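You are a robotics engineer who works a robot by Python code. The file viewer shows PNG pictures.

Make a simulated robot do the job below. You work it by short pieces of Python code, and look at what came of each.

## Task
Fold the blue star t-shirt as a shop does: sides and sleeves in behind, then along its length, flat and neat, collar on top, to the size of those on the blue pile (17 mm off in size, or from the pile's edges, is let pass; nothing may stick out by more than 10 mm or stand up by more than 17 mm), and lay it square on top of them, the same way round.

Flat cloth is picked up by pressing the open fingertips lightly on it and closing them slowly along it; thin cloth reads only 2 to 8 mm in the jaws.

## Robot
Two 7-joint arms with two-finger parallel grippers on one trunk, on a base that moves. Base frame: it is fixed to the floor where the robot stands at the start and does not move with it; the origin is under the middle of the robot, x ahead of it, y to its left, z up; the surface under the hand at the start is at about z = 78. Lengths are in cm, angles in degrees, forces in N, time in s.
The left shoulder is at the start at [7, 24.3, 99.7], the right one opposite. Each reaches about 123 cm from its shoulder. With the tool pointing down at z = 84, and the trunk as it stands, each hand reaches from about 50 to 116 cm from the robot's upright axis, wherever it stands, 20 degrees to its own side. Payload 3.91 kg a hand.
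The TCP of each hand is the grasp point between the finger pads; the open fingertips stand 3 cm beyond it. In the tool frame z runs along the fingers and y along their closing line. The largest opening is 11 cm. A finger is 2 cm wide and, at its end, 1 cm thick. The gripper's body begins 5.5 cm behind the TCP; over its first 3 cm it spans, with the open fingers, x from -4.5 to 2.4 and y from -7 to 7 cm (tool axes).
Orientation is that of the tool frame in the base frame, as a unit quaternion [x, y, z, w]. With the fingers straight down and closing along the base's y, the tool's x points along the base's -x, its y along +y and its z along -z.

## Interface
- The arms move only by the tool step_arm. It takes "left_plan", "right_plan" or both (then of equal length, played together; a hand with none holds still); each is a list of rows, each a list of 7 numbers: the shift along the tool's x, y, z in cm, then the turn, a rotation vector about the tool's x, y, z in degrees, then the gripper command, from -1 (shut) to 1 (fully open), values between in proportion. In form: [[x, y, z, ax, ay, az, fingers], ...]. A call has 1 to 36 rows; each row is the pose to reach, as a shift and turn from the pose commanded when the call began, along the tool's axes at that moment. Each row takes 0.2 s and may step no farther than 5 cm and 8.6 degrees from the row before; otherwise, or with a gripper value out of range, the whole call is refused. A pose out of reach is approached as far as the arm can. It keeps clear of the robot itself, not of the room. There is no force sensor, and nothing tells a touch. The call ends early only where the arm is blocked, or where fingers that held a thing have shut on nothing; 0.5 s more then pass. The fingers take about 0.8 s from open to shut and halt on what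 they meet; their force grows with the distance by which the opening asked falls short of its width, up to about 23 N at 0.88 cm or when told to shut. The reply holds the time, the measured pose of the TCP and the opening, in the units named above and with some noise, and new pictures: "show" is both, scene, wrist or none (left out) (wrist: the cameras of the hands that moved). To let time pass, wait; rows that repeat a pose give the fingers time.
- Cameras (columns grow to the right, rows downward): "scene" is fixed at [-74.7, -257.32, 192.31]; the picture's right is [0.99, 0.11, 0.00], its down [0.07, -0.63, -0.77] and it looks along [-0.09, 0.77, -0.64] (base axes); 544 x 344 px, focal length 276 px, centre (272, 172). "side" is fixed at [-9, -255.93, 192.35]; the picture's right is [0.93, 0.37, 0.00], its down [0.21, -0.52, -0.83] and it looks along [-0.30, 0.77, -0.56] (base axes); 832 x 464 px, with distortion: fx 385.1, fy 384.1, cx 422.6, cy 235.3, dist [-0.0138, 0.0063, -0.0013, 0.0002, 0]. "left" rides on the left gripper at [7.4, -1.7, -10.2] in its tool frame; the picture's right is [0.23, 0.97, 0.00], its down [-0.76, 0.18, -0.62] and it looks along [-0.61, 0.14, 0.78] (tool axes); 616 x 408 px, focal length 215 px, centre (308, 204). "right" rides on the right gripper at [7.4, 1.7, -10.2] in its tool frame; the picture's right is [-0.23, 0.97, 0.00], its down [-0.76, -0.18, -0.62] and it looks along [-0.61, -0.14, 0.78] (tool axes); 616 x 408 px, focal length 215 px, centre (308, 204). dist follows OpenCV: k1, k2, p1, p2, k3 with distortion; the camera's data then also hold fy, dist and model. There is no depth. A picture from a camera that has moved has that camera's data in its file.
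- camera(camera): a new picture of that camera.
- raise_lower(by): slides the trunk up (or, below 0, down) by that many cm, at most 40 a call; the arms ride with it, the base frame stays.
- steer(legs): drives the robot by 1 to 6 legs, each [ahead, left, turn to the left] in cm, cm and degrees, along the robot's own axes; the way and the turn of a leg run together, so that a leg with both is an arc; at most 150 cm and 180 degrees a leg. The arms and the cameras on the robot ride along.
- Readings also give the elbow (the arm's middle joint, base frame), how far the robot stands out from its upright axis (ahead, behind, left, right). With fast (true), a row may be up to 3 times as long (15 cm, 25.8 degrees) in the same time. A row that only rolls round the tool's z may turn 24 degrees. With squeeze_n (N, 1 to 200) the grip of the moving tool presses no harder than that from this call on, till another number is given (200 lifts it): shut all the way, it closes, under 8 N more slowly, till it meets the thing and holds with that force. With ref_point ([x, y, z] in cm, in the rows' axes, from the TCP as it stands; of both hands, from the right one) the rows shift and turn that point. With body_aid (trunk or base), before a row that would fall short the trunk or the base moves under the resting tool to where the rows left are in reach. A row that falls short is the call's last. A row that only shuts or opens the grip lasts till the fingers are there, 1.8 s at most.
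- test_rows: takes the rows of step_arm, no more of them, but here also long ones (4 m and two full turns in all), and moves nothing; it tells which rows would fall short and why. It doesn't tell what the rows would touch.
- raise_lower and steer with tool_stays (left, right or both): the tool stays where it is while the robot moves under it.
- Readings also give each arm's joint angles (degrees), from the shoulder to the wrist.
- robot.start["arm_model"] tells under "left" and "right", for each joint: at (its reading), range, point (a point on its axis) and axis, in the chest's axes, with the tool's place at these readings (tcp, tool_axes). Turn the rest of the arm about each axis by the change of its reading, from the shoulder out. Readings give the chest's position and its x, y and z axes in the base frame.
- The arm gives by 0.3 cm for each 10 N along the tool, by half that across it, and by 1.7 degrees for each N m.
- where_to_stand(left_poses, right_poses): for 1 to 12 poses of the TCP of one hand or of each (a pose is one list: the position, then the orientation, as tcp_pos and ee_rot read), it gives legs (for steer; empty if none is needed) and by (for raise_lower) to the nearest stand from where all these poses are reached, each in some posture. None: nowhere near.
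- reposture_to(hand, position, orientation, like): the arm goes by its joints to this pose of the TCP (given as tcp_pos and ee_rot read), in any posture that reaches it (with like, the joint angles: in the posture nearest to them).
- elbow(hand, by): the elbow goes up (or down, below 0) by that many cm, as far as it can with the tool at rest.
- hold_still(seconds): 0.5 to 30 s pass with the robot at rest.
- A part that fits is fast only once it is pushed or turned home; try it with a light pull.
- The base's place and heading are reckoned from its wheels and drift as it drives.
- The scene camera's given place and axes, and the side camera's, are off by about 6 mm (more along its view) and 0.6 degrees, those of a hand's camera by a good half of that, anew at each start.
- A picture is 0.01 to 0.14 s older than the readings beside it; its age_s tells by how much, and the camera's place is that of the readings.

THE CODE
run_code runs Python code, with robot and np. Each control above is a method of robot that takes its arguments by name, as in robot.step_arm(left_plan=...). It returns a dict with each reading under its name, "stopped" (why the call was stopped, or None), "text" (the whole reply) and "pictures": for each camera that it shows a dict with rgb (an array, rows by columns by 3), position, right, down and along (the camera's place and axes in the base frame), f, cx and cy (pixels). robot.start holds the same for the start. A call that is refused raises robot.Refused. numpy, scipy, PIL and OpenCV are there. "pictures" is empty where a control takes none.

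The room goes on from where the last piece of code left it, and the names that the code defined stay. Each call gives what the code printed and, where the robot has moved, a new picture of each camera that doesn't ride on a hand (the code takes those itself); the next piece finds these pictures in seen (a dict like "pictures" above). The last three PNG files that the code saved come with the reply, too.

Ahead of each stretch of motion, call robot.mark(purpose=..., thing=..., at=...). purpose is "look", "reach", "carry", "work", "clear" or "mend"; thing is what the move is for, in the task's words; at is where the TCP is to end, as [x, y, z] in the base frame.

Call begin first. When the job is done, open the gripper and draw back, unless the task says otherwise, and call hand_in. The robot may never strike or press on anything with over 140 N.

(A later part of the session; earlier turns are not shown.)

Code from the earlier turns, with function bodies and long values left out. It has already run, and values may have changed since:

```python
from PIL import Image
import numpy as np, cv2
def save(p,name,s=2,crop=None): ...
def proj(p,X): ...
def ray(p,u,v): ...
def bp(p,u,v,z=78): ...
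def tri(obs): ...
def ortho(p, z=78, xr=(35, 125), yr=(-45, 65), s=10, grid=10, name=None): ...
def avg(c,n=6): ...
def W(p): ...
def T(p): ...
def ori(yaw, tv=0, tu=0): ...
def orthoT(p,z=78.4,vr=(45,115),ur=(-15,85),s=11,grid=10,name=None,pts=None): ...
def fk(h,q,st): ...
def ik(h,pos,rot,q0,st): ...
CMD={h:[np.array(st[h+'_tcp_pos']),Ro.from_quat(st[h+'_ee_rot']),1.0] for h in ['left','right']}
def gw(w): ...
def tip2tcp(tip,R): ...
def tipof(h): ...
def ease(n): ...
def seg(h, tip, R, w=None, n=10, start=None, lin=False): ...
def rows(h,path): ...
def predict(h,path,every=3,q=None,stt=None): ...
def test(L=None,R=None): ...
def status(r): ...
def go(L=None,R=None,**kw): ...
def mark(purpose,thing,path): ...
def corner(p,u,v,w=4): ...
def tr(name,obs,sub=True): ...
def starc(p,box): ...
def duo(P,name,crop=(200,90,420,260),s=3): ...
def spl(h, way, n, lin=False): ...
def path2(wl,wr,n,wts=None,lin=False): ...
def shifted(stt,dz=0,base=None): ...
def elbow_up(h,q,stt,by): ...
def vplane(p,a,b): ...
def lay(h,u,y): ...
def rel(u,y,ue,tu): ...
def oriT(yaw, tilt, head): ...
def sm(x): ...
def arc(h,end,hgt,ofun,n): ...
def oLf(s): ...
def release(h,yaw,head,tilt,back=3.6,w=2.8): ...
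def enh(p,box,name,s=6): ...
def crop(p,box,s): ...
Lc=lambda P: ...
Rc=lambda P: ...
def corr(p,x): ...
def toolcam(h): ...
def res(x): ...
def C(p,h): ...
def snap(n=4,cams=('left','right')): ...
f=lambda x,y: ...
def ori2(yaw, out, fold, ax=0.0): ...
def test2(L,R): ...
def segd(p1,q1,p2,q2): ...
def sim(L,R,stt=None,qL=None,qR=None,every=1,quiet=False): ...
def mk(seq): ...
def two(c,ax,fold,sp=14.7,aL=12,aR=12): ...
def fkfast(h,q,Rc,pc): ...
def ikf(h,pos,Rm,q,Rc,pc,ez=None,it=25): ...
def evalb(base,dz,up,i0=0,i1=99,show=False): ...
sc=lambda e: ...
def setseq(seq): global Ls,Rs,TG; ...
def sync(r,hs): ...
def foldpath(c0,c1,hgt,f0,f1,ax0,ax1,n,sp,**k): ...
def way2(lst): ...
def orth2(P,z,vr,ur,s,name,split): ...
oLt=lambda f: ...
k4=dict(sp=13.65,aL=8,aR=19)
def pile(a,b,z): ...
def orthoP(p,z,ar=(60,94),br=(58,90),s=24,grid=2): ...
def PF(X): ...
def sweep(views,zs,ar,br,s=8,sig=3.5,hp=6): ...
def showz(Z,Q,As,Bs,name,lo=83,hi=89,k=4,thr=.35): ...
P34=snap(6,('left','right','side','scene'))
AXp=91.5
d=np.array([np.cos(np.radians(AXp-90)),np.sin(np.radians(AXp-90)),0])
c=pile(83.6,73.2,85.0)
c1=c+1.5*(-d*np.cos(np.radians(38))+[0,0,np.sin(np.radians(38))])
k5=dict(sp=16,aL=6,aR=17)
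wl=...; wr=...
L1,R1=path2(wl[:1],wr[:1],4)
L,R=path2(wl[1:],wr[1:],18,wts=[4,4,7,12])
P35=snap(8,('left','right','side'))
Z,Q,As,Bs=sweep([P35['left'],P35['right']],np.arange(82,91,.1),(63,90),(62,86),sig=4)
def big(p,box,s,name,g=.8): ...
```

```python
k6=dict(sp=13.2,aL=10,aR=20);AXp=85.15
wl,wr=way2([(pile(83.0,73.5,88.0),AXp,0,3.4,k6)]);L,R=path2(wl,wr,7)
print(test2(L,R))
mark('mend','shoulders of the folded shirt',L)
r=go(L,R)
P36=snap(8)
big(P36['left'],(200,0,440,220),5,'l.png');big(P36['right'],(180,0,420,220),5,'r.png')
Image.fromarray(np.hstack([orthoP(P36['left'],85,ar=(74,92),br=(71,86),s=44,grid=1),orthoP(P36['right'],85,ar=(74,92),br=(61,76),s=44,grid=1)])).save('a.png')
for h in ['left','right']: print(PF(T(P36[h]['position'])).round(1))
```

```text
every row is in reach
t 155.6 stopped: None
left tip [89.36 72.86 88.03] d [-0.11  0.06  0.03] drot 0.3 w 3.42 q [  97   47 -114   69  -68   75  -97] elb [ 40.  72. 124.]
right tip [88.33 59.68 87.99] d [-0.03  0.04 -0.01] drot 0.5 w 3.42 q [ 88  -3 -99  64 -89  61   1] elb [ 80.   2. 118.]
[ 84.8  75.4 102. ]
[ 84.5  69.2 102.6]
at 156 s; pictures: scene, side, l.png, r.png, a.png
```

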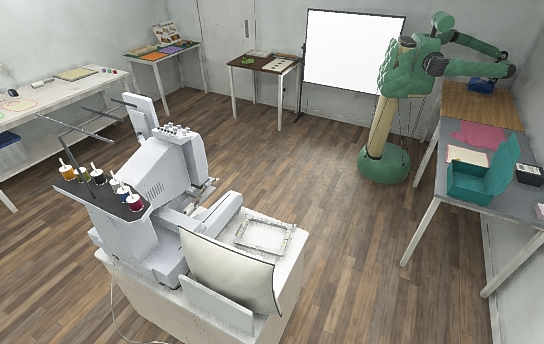

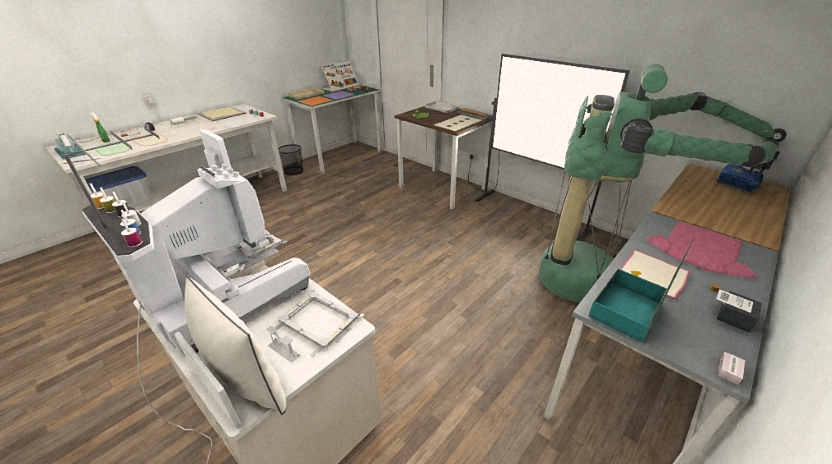

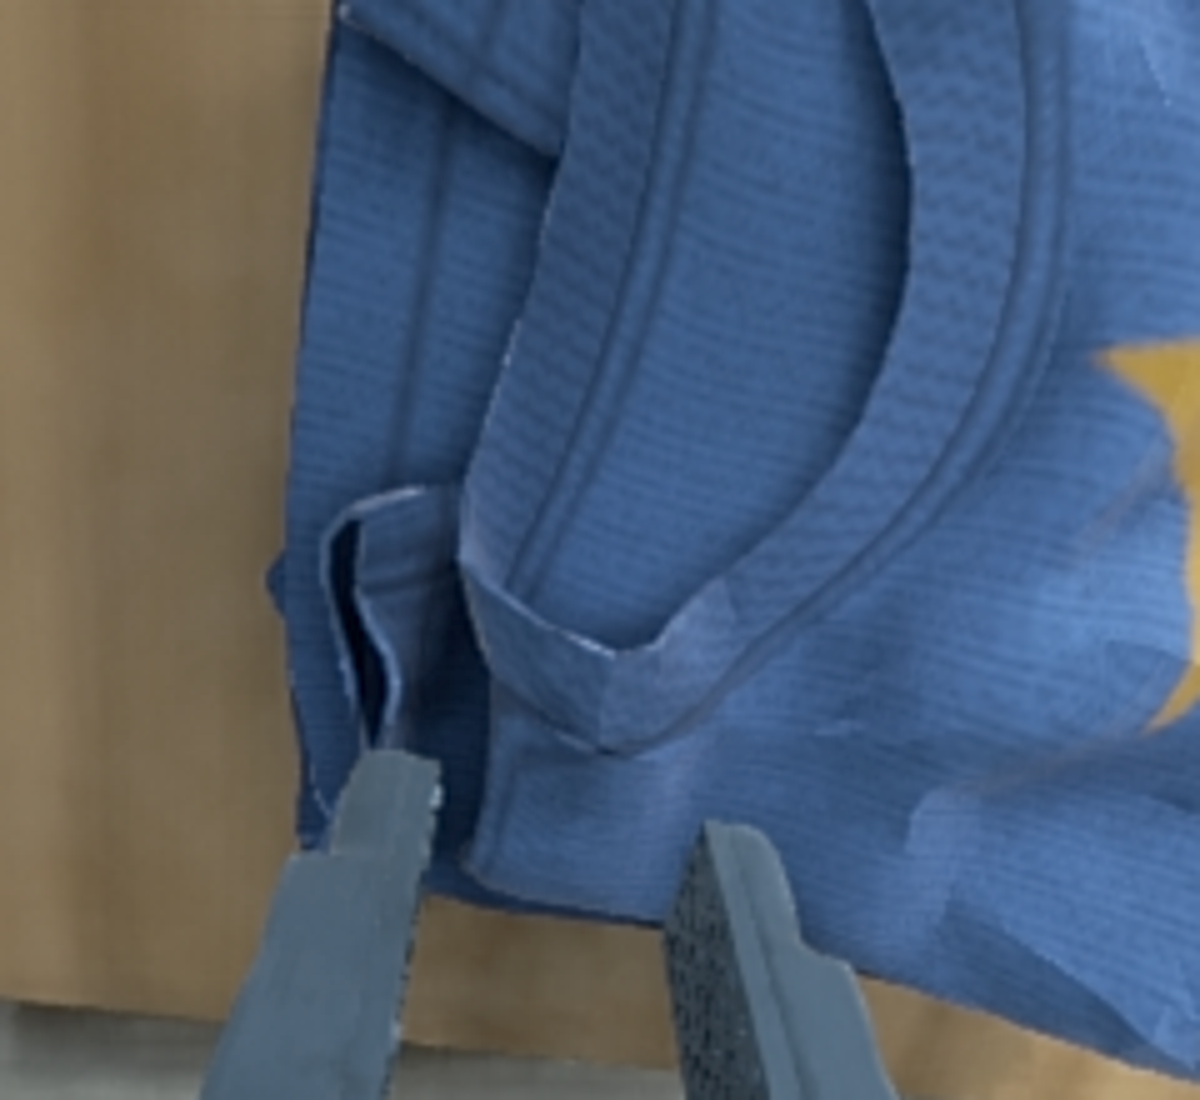

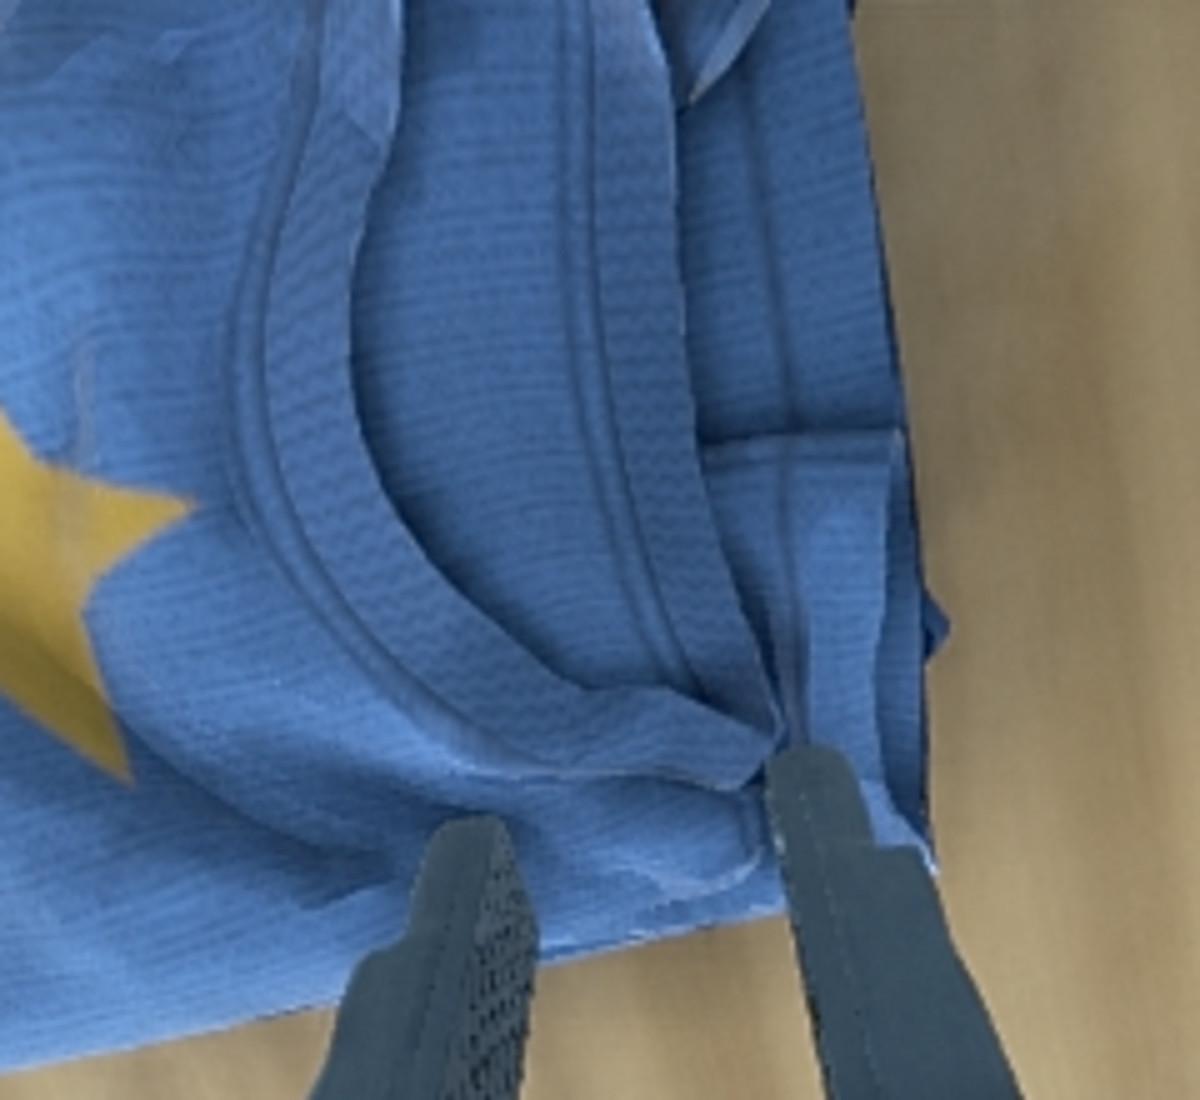

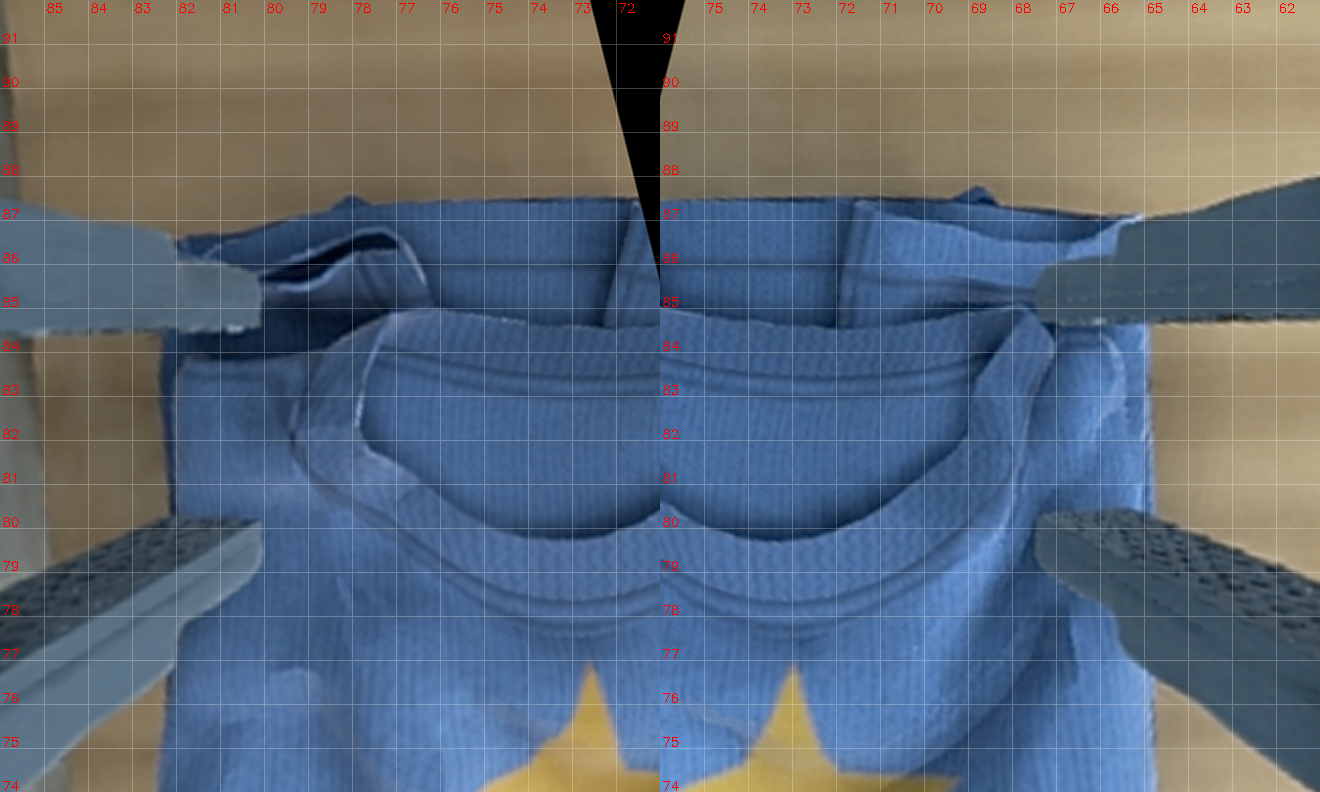

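```python
l5=lambda x,y:(P35['left'],235+x/5,y/5);r5=lambda x,y:(P35['right'],155+x/5,y/5);l6=lambda x,y:(P36['left'],200+x/5,y/5);r6=lambda x,y:(P36['right'],180+x/5,y/5)
for n,o in {'L shoulder corner':[l5(183,655),l6(465,862)],'L collar tip':[l5(176,455),l6(462,560)],'L band kink':[l5(263,511),l6(618,653)],'L seam kink':[l5(262,572),l6(606,753)],
 'L hemflap end':[l5(103,420),l6(345,518)],'L hem corner':[l5(78,648),l6(303,845)],
 'R hemflap end':[l5(90,118),l6(345,10),r5(1060,298),r6(900,430)],'R collar tip':[r5(972,500),r6(782,733)],'R band kink':[r5(912,472),r6(670,688)],'R seam end':[r5(950,535),r6(742,788)],'R hem corner':[r5(1077,608),r6(937,872)],'R shoulder':[r5(945,603),r6(745,873)],
 'star top':[l5(541,330),l6(1092,354),r5(614,345),r6(195,506)],'pile tip R':[r5(1097,443),r6(950,630)]}.items():
    X,e=tri(o);print(n,PF(T(X)).round(2),np.abs(e).max())
Z,Q,As,Bs=sweep([P35['left'],P35['right'],P36['left'],P36['right']],np.arange(82,89,.1),(63,90),(62,86),sig=3);showz(Z,Q,As,Bs,'a.png',lo=83,hi=89,k=5,thr=.3)
```

```text
L shoulder corner [83.86 81.65 85.  ] 0.0
L collar tip [84.81 77.35 83.08] 0.6
L band kink [82.63 77.49 87.48] 0.1
L seam kink [82.41 78.8  87.32] 0.3
L hemflap end [86.68 77.08 83.18] 0.9
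L hem corner [86.61 82.43 83.72] 0.4
R hemflap end [87.38 71.53 84.91] 0.7
R collar tip [84.97 67.79 85.55] 0.7
R band kink [83.55 68.74 85.58] 1.1
R seam end [84.28 67.15 86.  ] 0.1
R hem corner [87.25 64.81 83.96] 0.0
R shoulder [84.01 65.63 84.83] 0.5
star top [77.35 72.75 85.98] 1.0
pile tip R [88.42 68.61 81.55] 0.3
at 156 s; pictures: a.png
```

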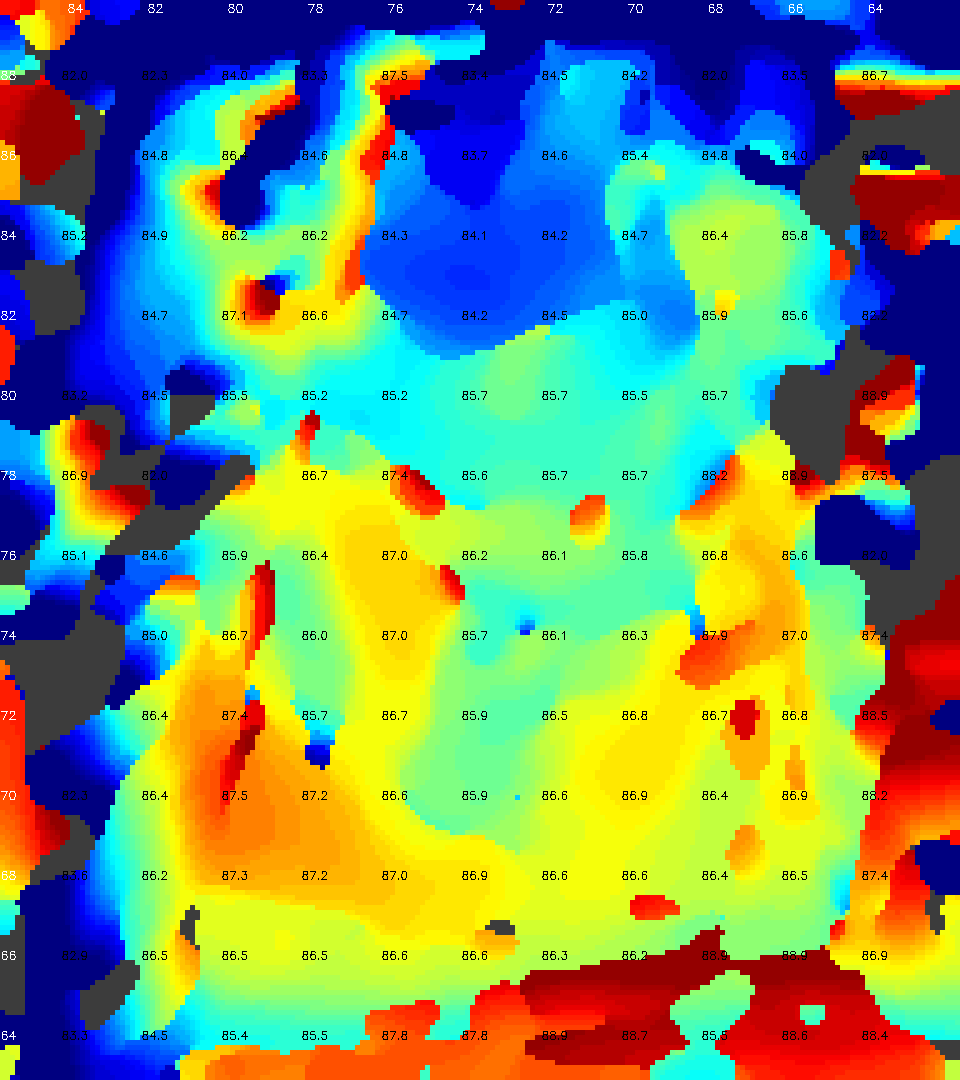

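```python
def sh(h,aout,w,t,zout):
    # outer finger's pad at a=aout, its lowest corner at zout
    b,al=(79.0,14) if h=='left' else (67.5,24)
    tr_=np.radians(t);zc=zout+(w/2+.6)*np.sin(tr_)+0.8*np.sin(np.radians(al))-0.03
    return (pile(aout-w/2*np.cos(tr_),b,zc),ori2(0,-al,t,AXp) if h=='left' else ori2(-180,al,t,AXp),w)
wl=[sh('left',85.1,3.0,6,86.2),sh('left',85.25,3.0,6,83.9)];wr=[sh('right',85.3,3.2,6,86.2),sh('right',85.45,3.2,6,83.9)]
L,R=path2(wl,wr,7);print(test2(L,R))
mark('mend','shoulders of the folded shirt',L)
r=go(L,R)
P37=snap(4)
def duo2(P,name,box=(190,20,430,240),s=3):
    a=np.hstack([crop(P[h],box,s) for h in ('left','right')]);Image.fromarray((255*(a/255.)**.75).astype(np.uint8)).save(name)
duo2(P37,'a.png')
```

```text
every row is in reach
t 157.4 stopped: None
left tip [90.06 71.66 84.37] d [-0.07  0.02  0.08] drot 0.3 w 2.83 q [  93   43 -113   62  -65   80 -100] elb [ 44.  70. 121.]
right tip [89.27 60.24 84.34] d [ 0.    0.07 -0.08] drot 0.3 w 3.15 q [ 83  -3 -96  60 -86  58  -4] elb [ 80.   2. 113.]
at 157 s; pictures: scene, side, a.png
```

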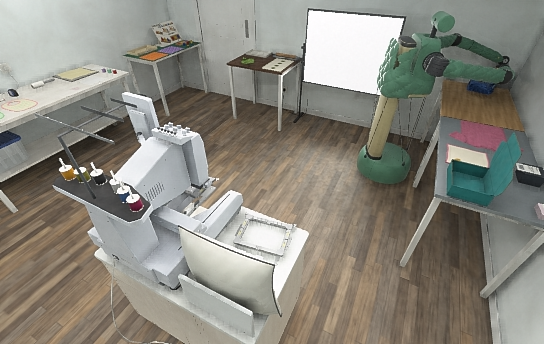

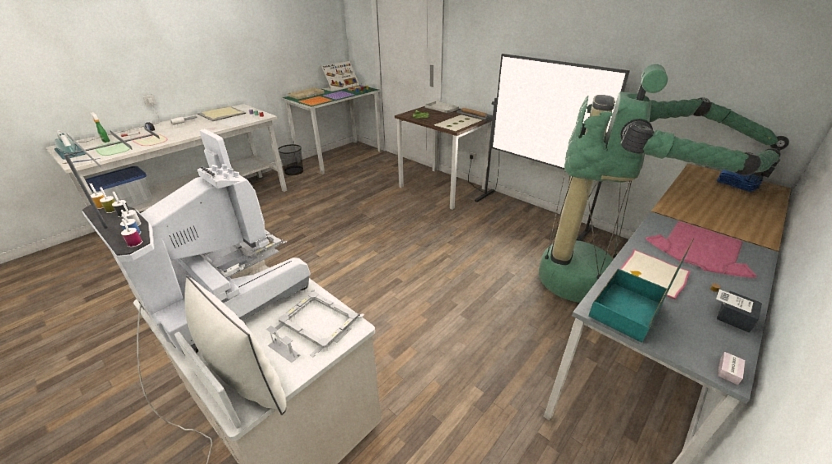

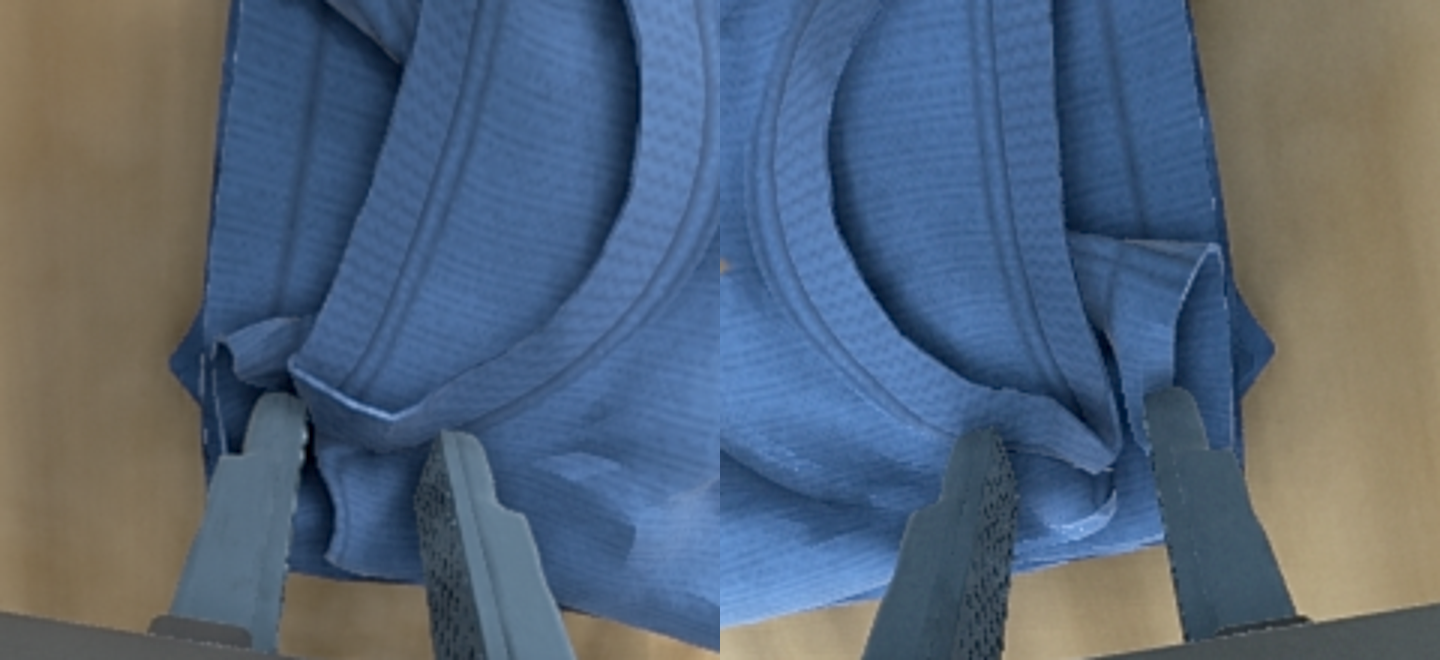

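```python
import inspect
print(PF(tipof('left')), PF(tipof('right')))
P=snap(3,['left','right','side'])
duo2(P,'d.png')
```

```text
[83.75821716 79.         84.28304729] [83.85876497 67.5        84.42535193]
at 157 s; pictures: d.png
```

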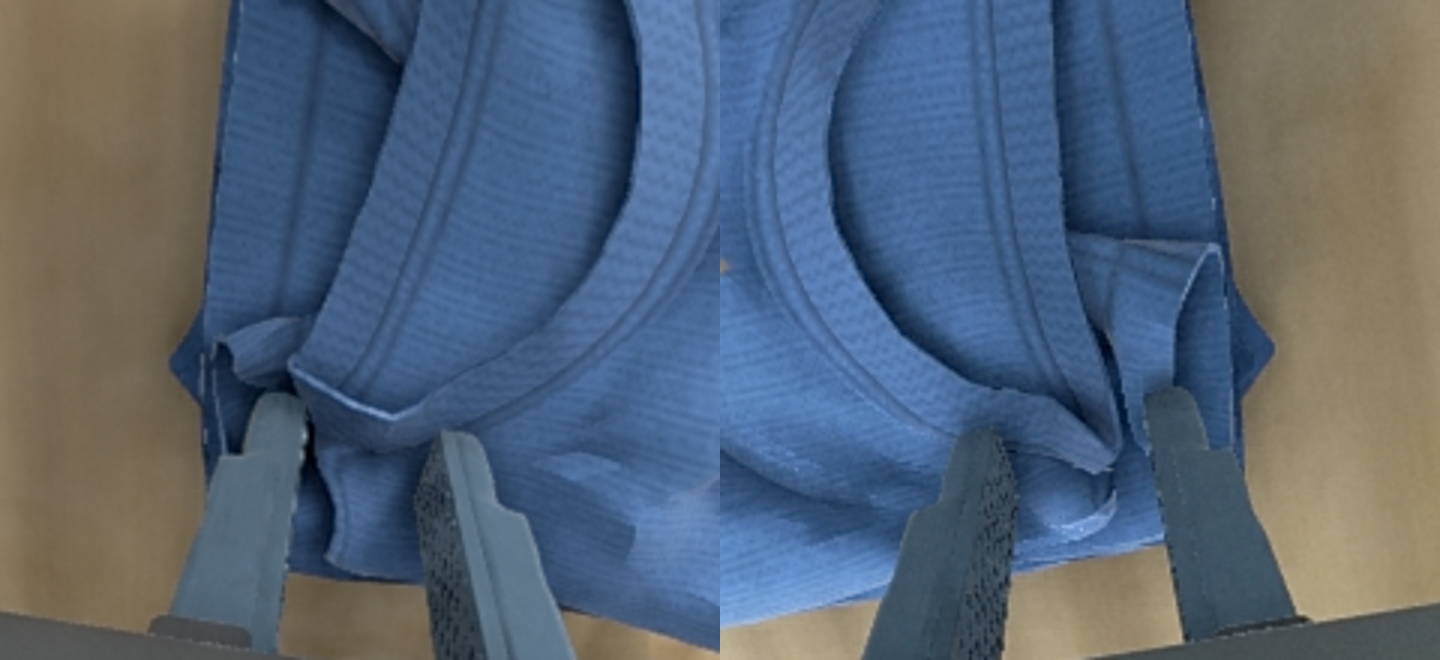

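```python
a=np.hstack([P['left']['rgb'],P['right']['rgb']]).astype(np.float32)
Image.fromarray((255*(a/255.)**.75).astype(np.uint8)).resize((1848,612)).save('w.png')
save(P['side'],'s.png',14,(705,150,785,205))
print(CMD['left'][2],CMD['right'][2])
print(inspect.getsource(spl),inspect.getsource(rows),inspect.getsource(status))
```

```text
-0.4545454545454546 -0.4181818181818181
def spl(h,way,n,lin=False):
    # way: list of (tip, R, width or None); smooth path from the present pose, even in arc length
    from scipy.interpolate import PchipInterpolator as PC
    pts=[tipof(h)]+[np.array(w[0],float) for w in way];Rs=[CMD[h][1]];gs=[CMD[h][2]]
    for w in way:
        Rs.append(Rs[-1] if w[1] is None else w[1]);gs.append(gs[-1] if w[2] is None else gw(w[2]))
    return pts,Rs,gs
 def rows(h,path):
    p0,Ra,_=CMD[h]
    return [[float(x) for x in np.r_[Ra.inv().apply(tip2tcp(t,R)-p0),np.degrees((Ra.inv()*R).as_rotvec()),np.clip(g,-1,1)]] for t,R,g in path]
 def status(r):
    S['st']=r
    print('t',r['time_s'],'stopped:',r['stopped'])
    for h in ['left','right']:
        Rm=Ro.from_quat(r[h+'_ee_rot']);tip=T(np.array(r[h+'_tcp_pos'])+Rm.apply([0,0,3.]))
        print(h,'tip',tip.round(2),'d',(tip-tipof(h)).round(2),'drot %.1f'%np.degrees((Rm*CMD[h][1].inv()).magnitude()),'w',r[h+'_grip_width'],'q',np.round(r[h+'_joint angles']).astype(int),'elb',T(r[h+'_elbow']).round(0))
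at 157 s; pictures: w.png, s.png
```

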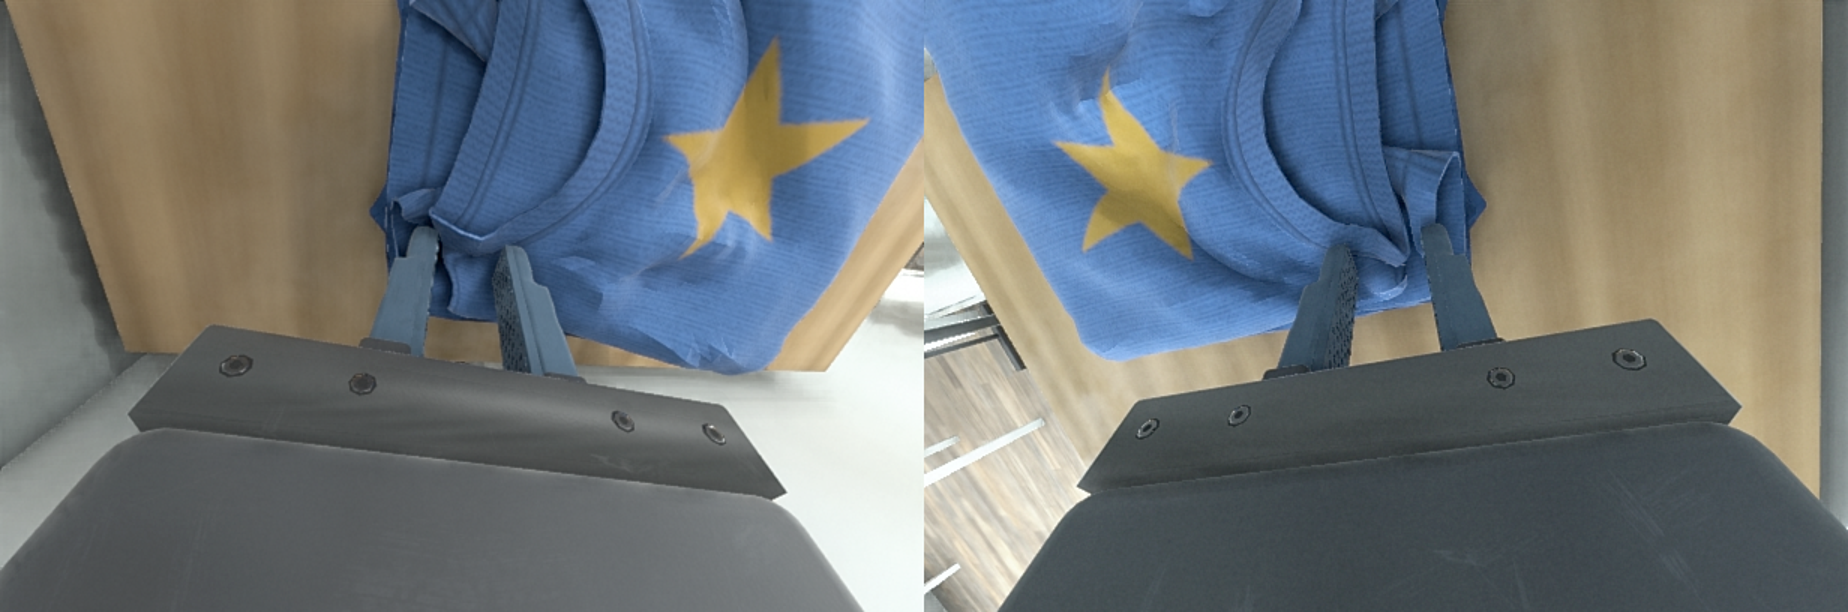

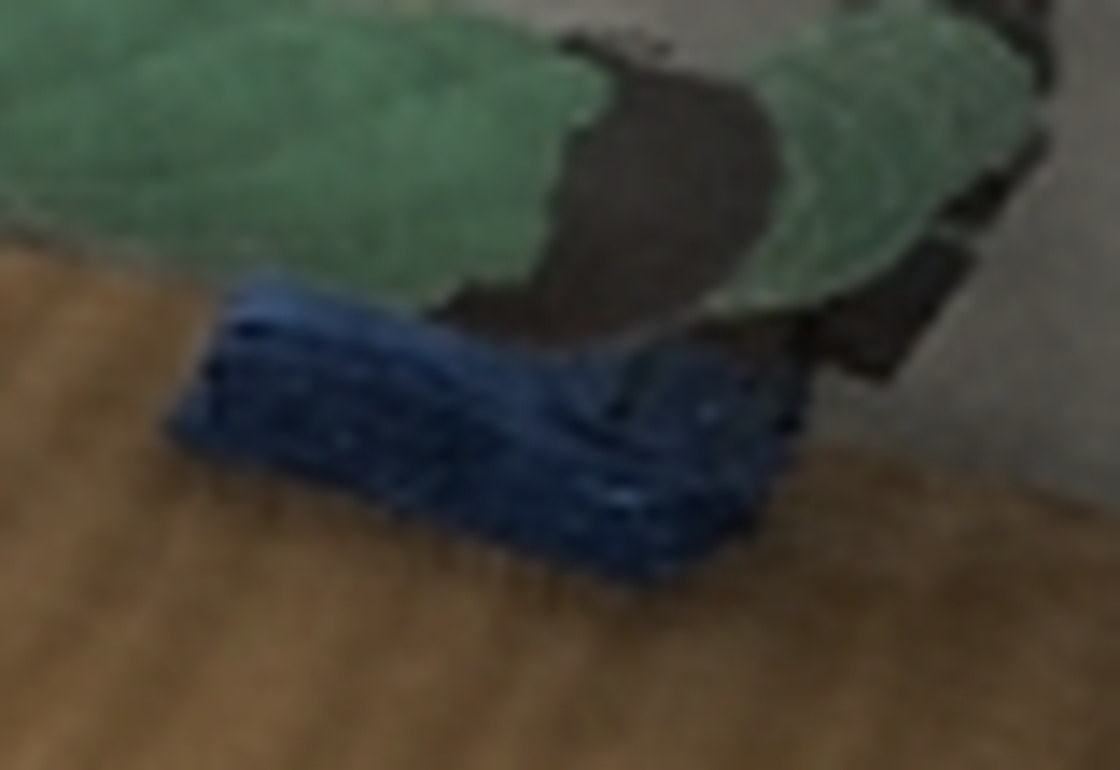

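```python
ws=[(2.6,6.5),(2.2,7.2),(1.8,8.2),(1.4,9.5),(1.0,11.3),(0.6,13.5)]
def shr(h,aout,w,t,z,g=None):
    x=sh(h,aout,w,t,z);return (x[0],x[1],gw(w) if g is None else g)
L=[shr('left',85.25,w,t,83.9) for w,t in ws]+[shr('left',85.25,0.5,14,83.9,-1)]*3
R=[shr('right',85.45,w+0.1*(w>1.5),t,83.9) for w,t in ws]+[shr('right',85.45,0.5,14,83.9,-1)]*3
test2(L,R)
mark('mend','blue star t-shirt (collar half)',L)
r=go(L,R)
P=snap(3,['left','right','side'])
duo2(P,'d.png')
```

```text
t 159.4 stopped: None
left tip [91.31 71.55 84.36] d [-0.07  0.02  0.09] drot 0.3 w 0.28 q [  92   37 -114   53  -64   88 -101] elb [ 48.  67. 120.]
right tip [90.53 60.11 84.38] d [-0.08  0.05 -0.03] drot 0.3 w 0.65 q [ 80  -3 -92  54 -80  62 -10] elb [ 79.   2. 111.]
at 160 s; pictures: scene, side, d.png
```

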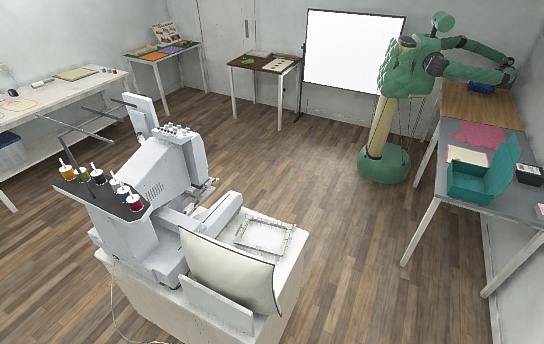

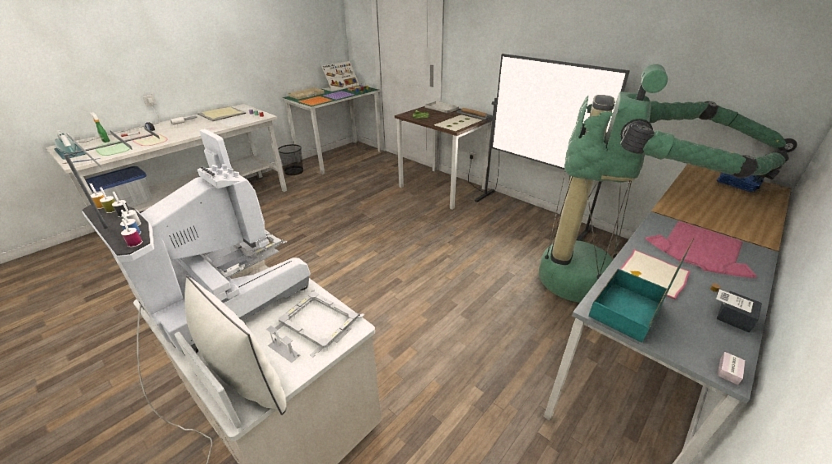

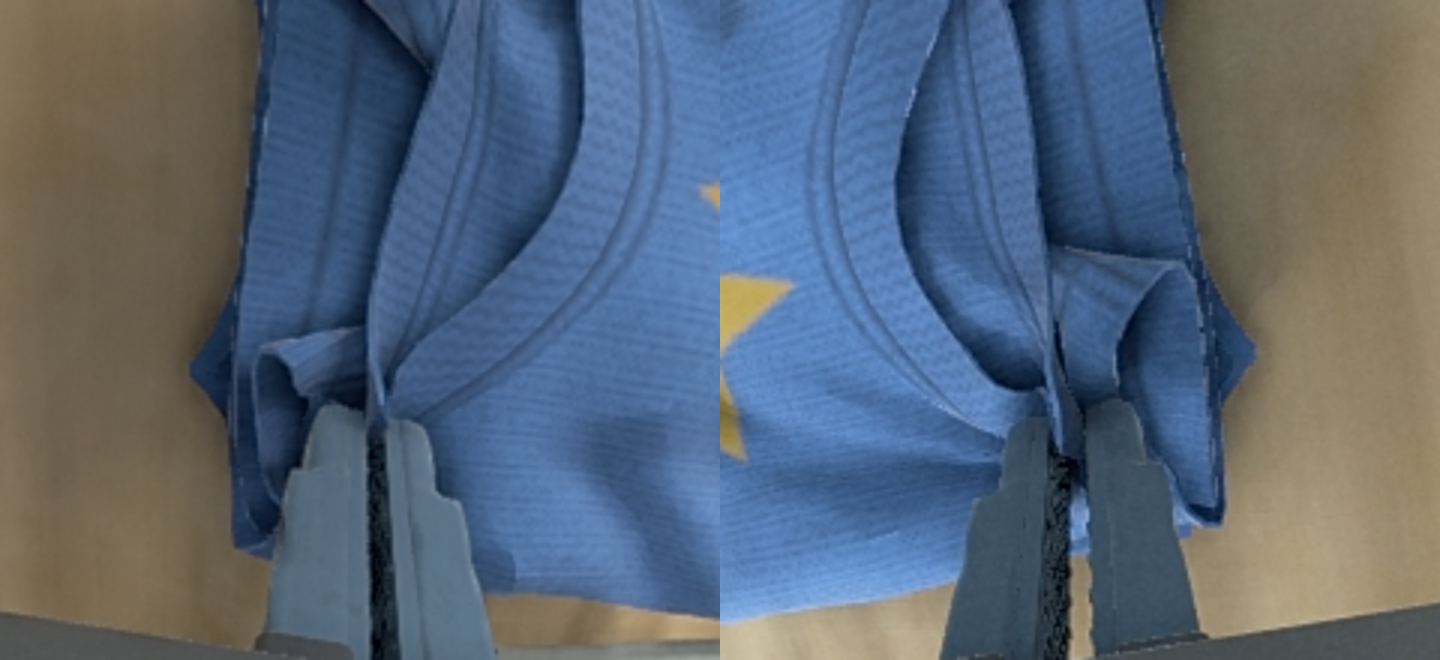

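```python
print(PF(tipof('left')), PF(tipof('right')), CMD['left'][2], CMD['right'][2])
P=snap(3,['left','right','side'])
Pc=P
a=np.hstack([P['left']['rgb'],P['right']['rgb']]).astype(np.float32)
Image.fromarray((255*(a/255.)**.75).astype(np.uint8)).resize((1848,612)).save('w.png')
o=np.hstack([orthoP(P[h],85.5,(62,92),(60,86),28) for h in ('left','right')]);Image.fromarray(o).save('o.png')
save(P['side'],'s.png',14,(705,150,785,205))
```

```text
[85.00742607 79.         84.26917113] [85.20742607 67.5        84.40102293] -1 -1
at 160 s; pictures: w.png, o.png, s.png
```

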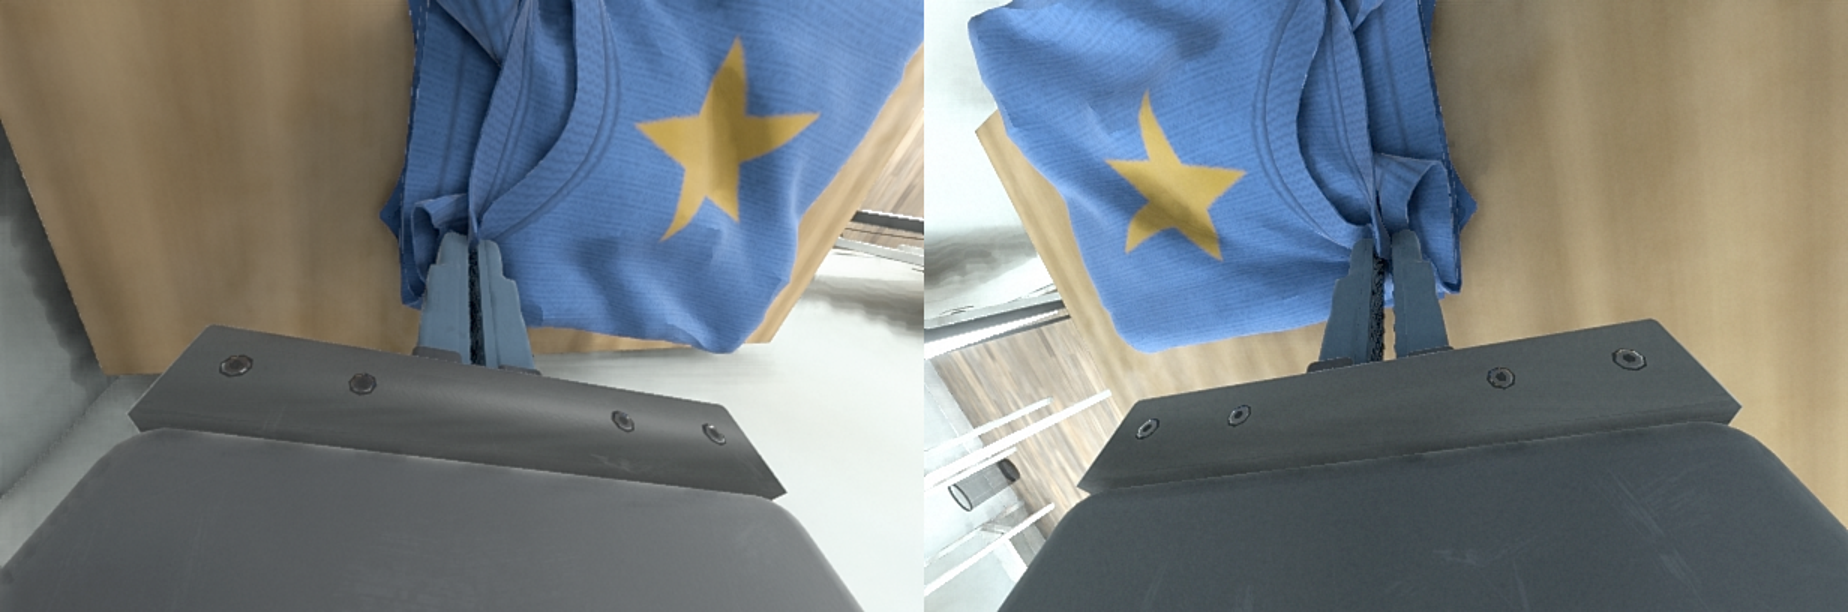

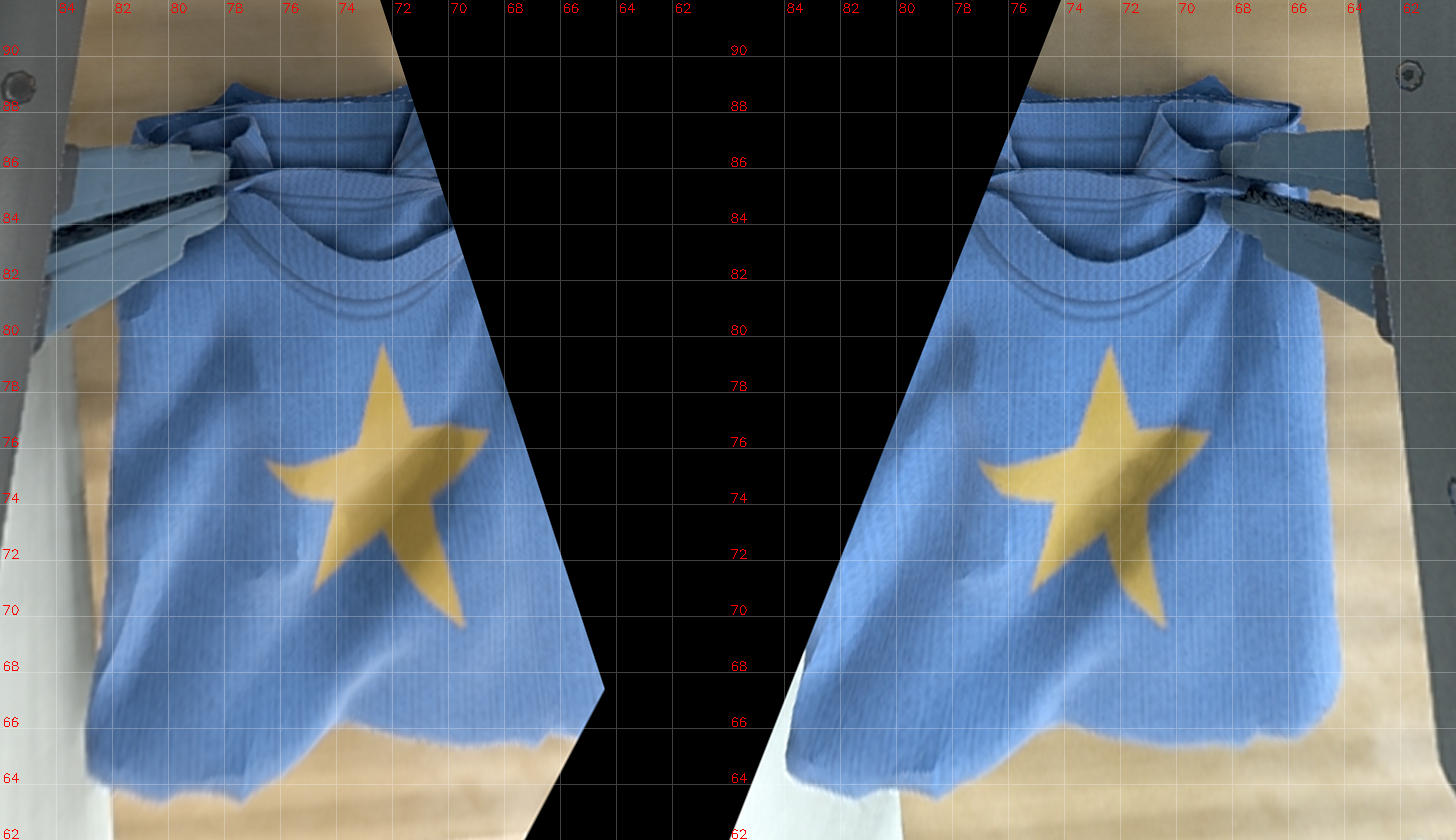

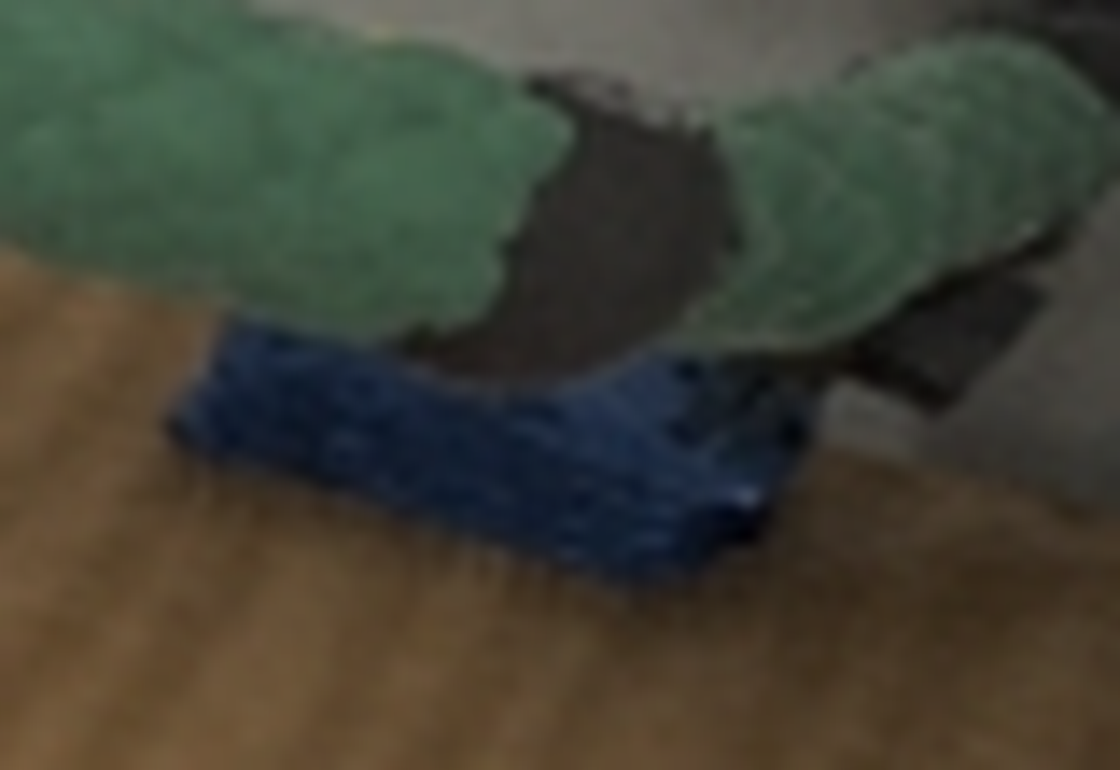

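```python
Z,Q,As,Bs=sweep([P['left'],P['right']],np.arange(83,89.6,.15),(62,92),(60,86))
showz(Z,Q,As,Bs,'z.png')
for h in ('left','right'): print(h,PF(T(P[h]['position'])).round(1))
o=np.hstack([orthoP(P[h],84.3,(80,92),(62,84),36,1) for h in ('left','right')]);Image.fromarray(o).save('o.png')
```

```text
left [90.1 75.2 97.7]
right [90.2 68.7 98.3]
at 160 s; pictures: z.png, o.png
```

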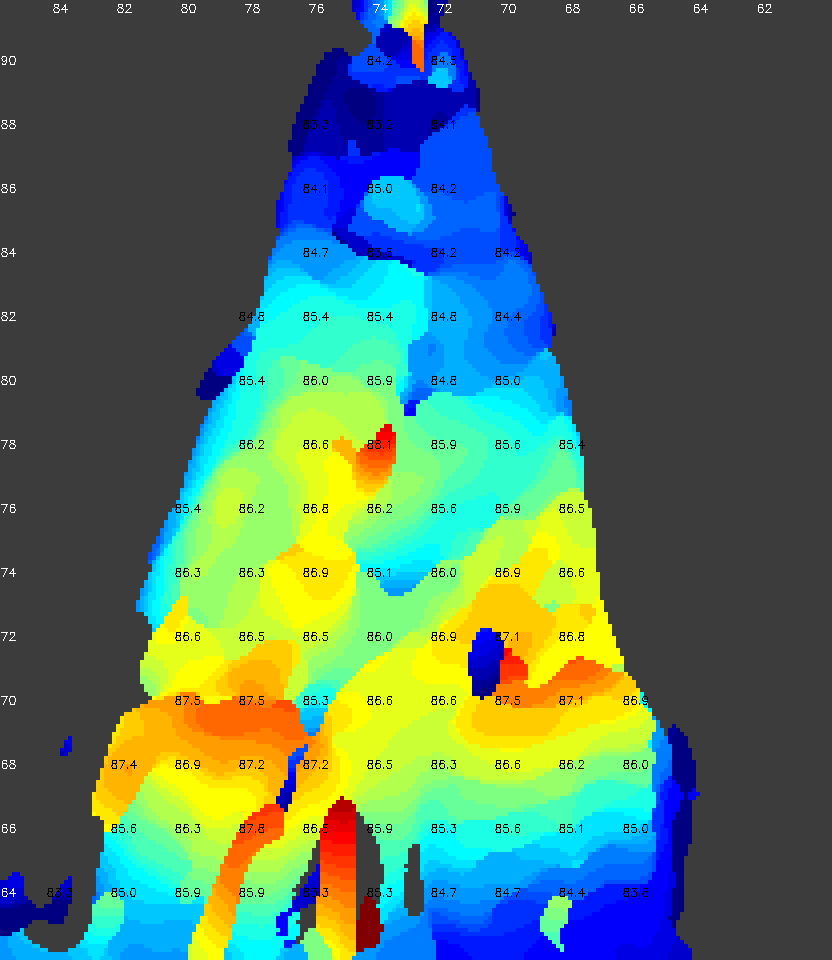

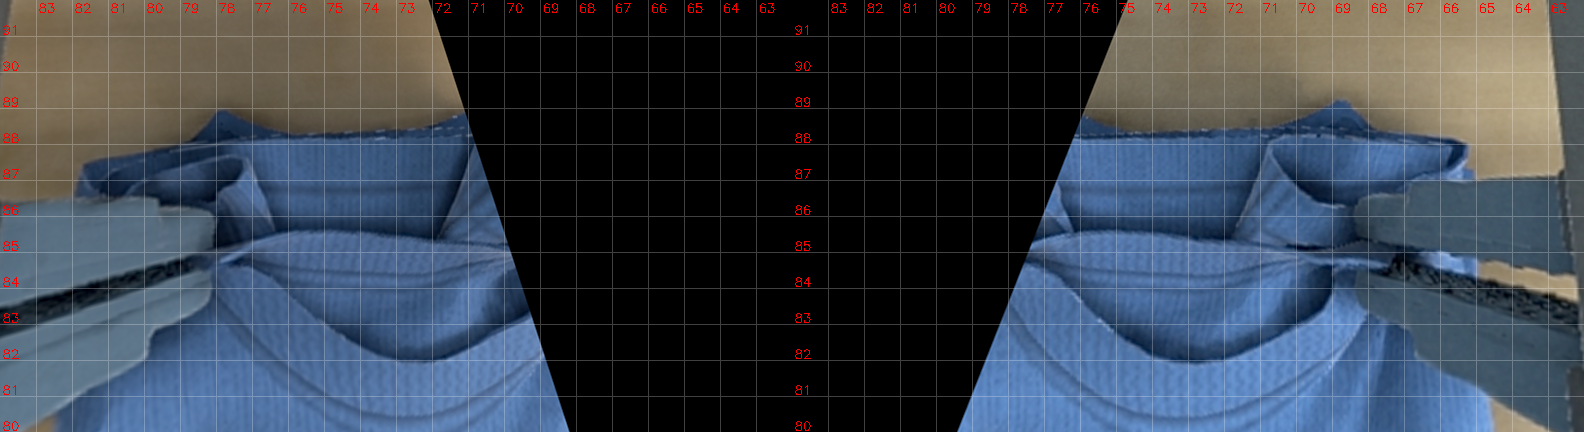

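```python
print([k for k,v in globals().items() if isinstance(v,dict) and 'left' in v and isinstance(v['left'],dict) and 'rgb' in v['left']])
def campose(h,wp):
    # camera of hand h at waypoint wp, from the present one
    p=P[h];R1=CMD[h][1];t1=CMD[h][0];R2=wp[1];t2=tip2tcp(wp[0],wp[1]);D=R2*R1.inv()
    q=dict(p);q['position']=t2+D.apply(np.array(p['position'])-t1)
    for k in ('right','down','along'): q[k]=D.apply(p[k])
    return q
def onz(p,u,v,z):
    d=ray(p,u,v);o=np.array(p['position']);return PF(T(o+d*(z-o[2])/d[2]))
ql=campose('left',sh('left',85.25,3.0,6,83.9));qr=campose('right',sh('right',85.45,3.2,6,83.9))
print('before: pile tips',onz(ql,246.7,140,82.5).round(2),onz(qr,374.5,136.7,82.5).round(2))
print('before: hem',onz(ql,190+222/3,20+100/3,84).round(2),onz(qr,190+(1205-720)/3,20+100/3,84).round(2))
print('now: pile tips',onz(P['left'],190+190/3,20+372/3,82.5).round(2),onz(P['right'],190+(1256-720)/3,20+352/3,82.5).round(2))
print('now: hem',onz(P['left'],190+262/3,20+100/3,84).round(2),onz(P['right'],190+(1180-720)/3,20+100/3,84).round(2))
```

```text
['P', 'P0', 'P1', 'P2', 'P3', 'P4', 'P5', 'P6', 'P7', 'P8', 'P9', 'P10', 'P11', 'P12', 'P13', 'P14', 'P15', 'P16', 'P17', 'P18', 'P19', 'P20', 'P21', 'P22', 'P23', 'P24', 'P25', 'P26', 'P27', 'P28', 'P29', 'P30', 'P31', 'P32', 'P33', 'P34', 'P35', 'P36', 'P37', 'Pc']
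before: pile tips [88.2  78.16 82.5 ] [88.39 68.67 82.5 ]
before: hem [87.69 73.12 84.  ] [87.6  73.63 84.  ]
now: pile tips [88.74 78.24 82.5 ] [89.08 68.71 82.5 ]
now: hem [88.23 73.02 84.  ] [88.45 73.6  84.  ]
at 160 s; pictures: none, as the robot has not moved
```

```python
wl=[(pile(85.0,79.4,86.4),ori2(0,-14,20,AXp),None)]
wr=[(pile(85.0,67.9,86.5),ori2(-180,24,20,AXp),None)]
L,R=path2(wl,wr,4)
test2(L,R)
mark('mend','blue star t-shirt (collar half)',L)
r=go(L,R)
P=P38=snap(3,['left','right','side'])
duo2(P,'d.png')
o=np.hstack([orthoP(P[h],85.0,(62,92),(60,86),28) for h in ('left','right')]);Image.fromarray(o).save('o.png')
save(P['side'],'s.png',14,(705,150,785,205))
```

```text
t 161.1 stopped: None
left tip [91.35 71.94 86.44] d [-0.06  0.01  0.04] drot 0.2 w 0.28 q [  93   34 -116   48  -62   95 -102] elb [ 51.  65. 121.]
right tip [90.41 60.5  86.48] d [-0.02  0.03 -0.02] drot 0.3 w 0.57 q [ 80  -4 -88  51 -75  65 -13] elb [ 79.   3. 111.]
at 162 s; pictures: scene, side, d.png, o.png, s.png
```

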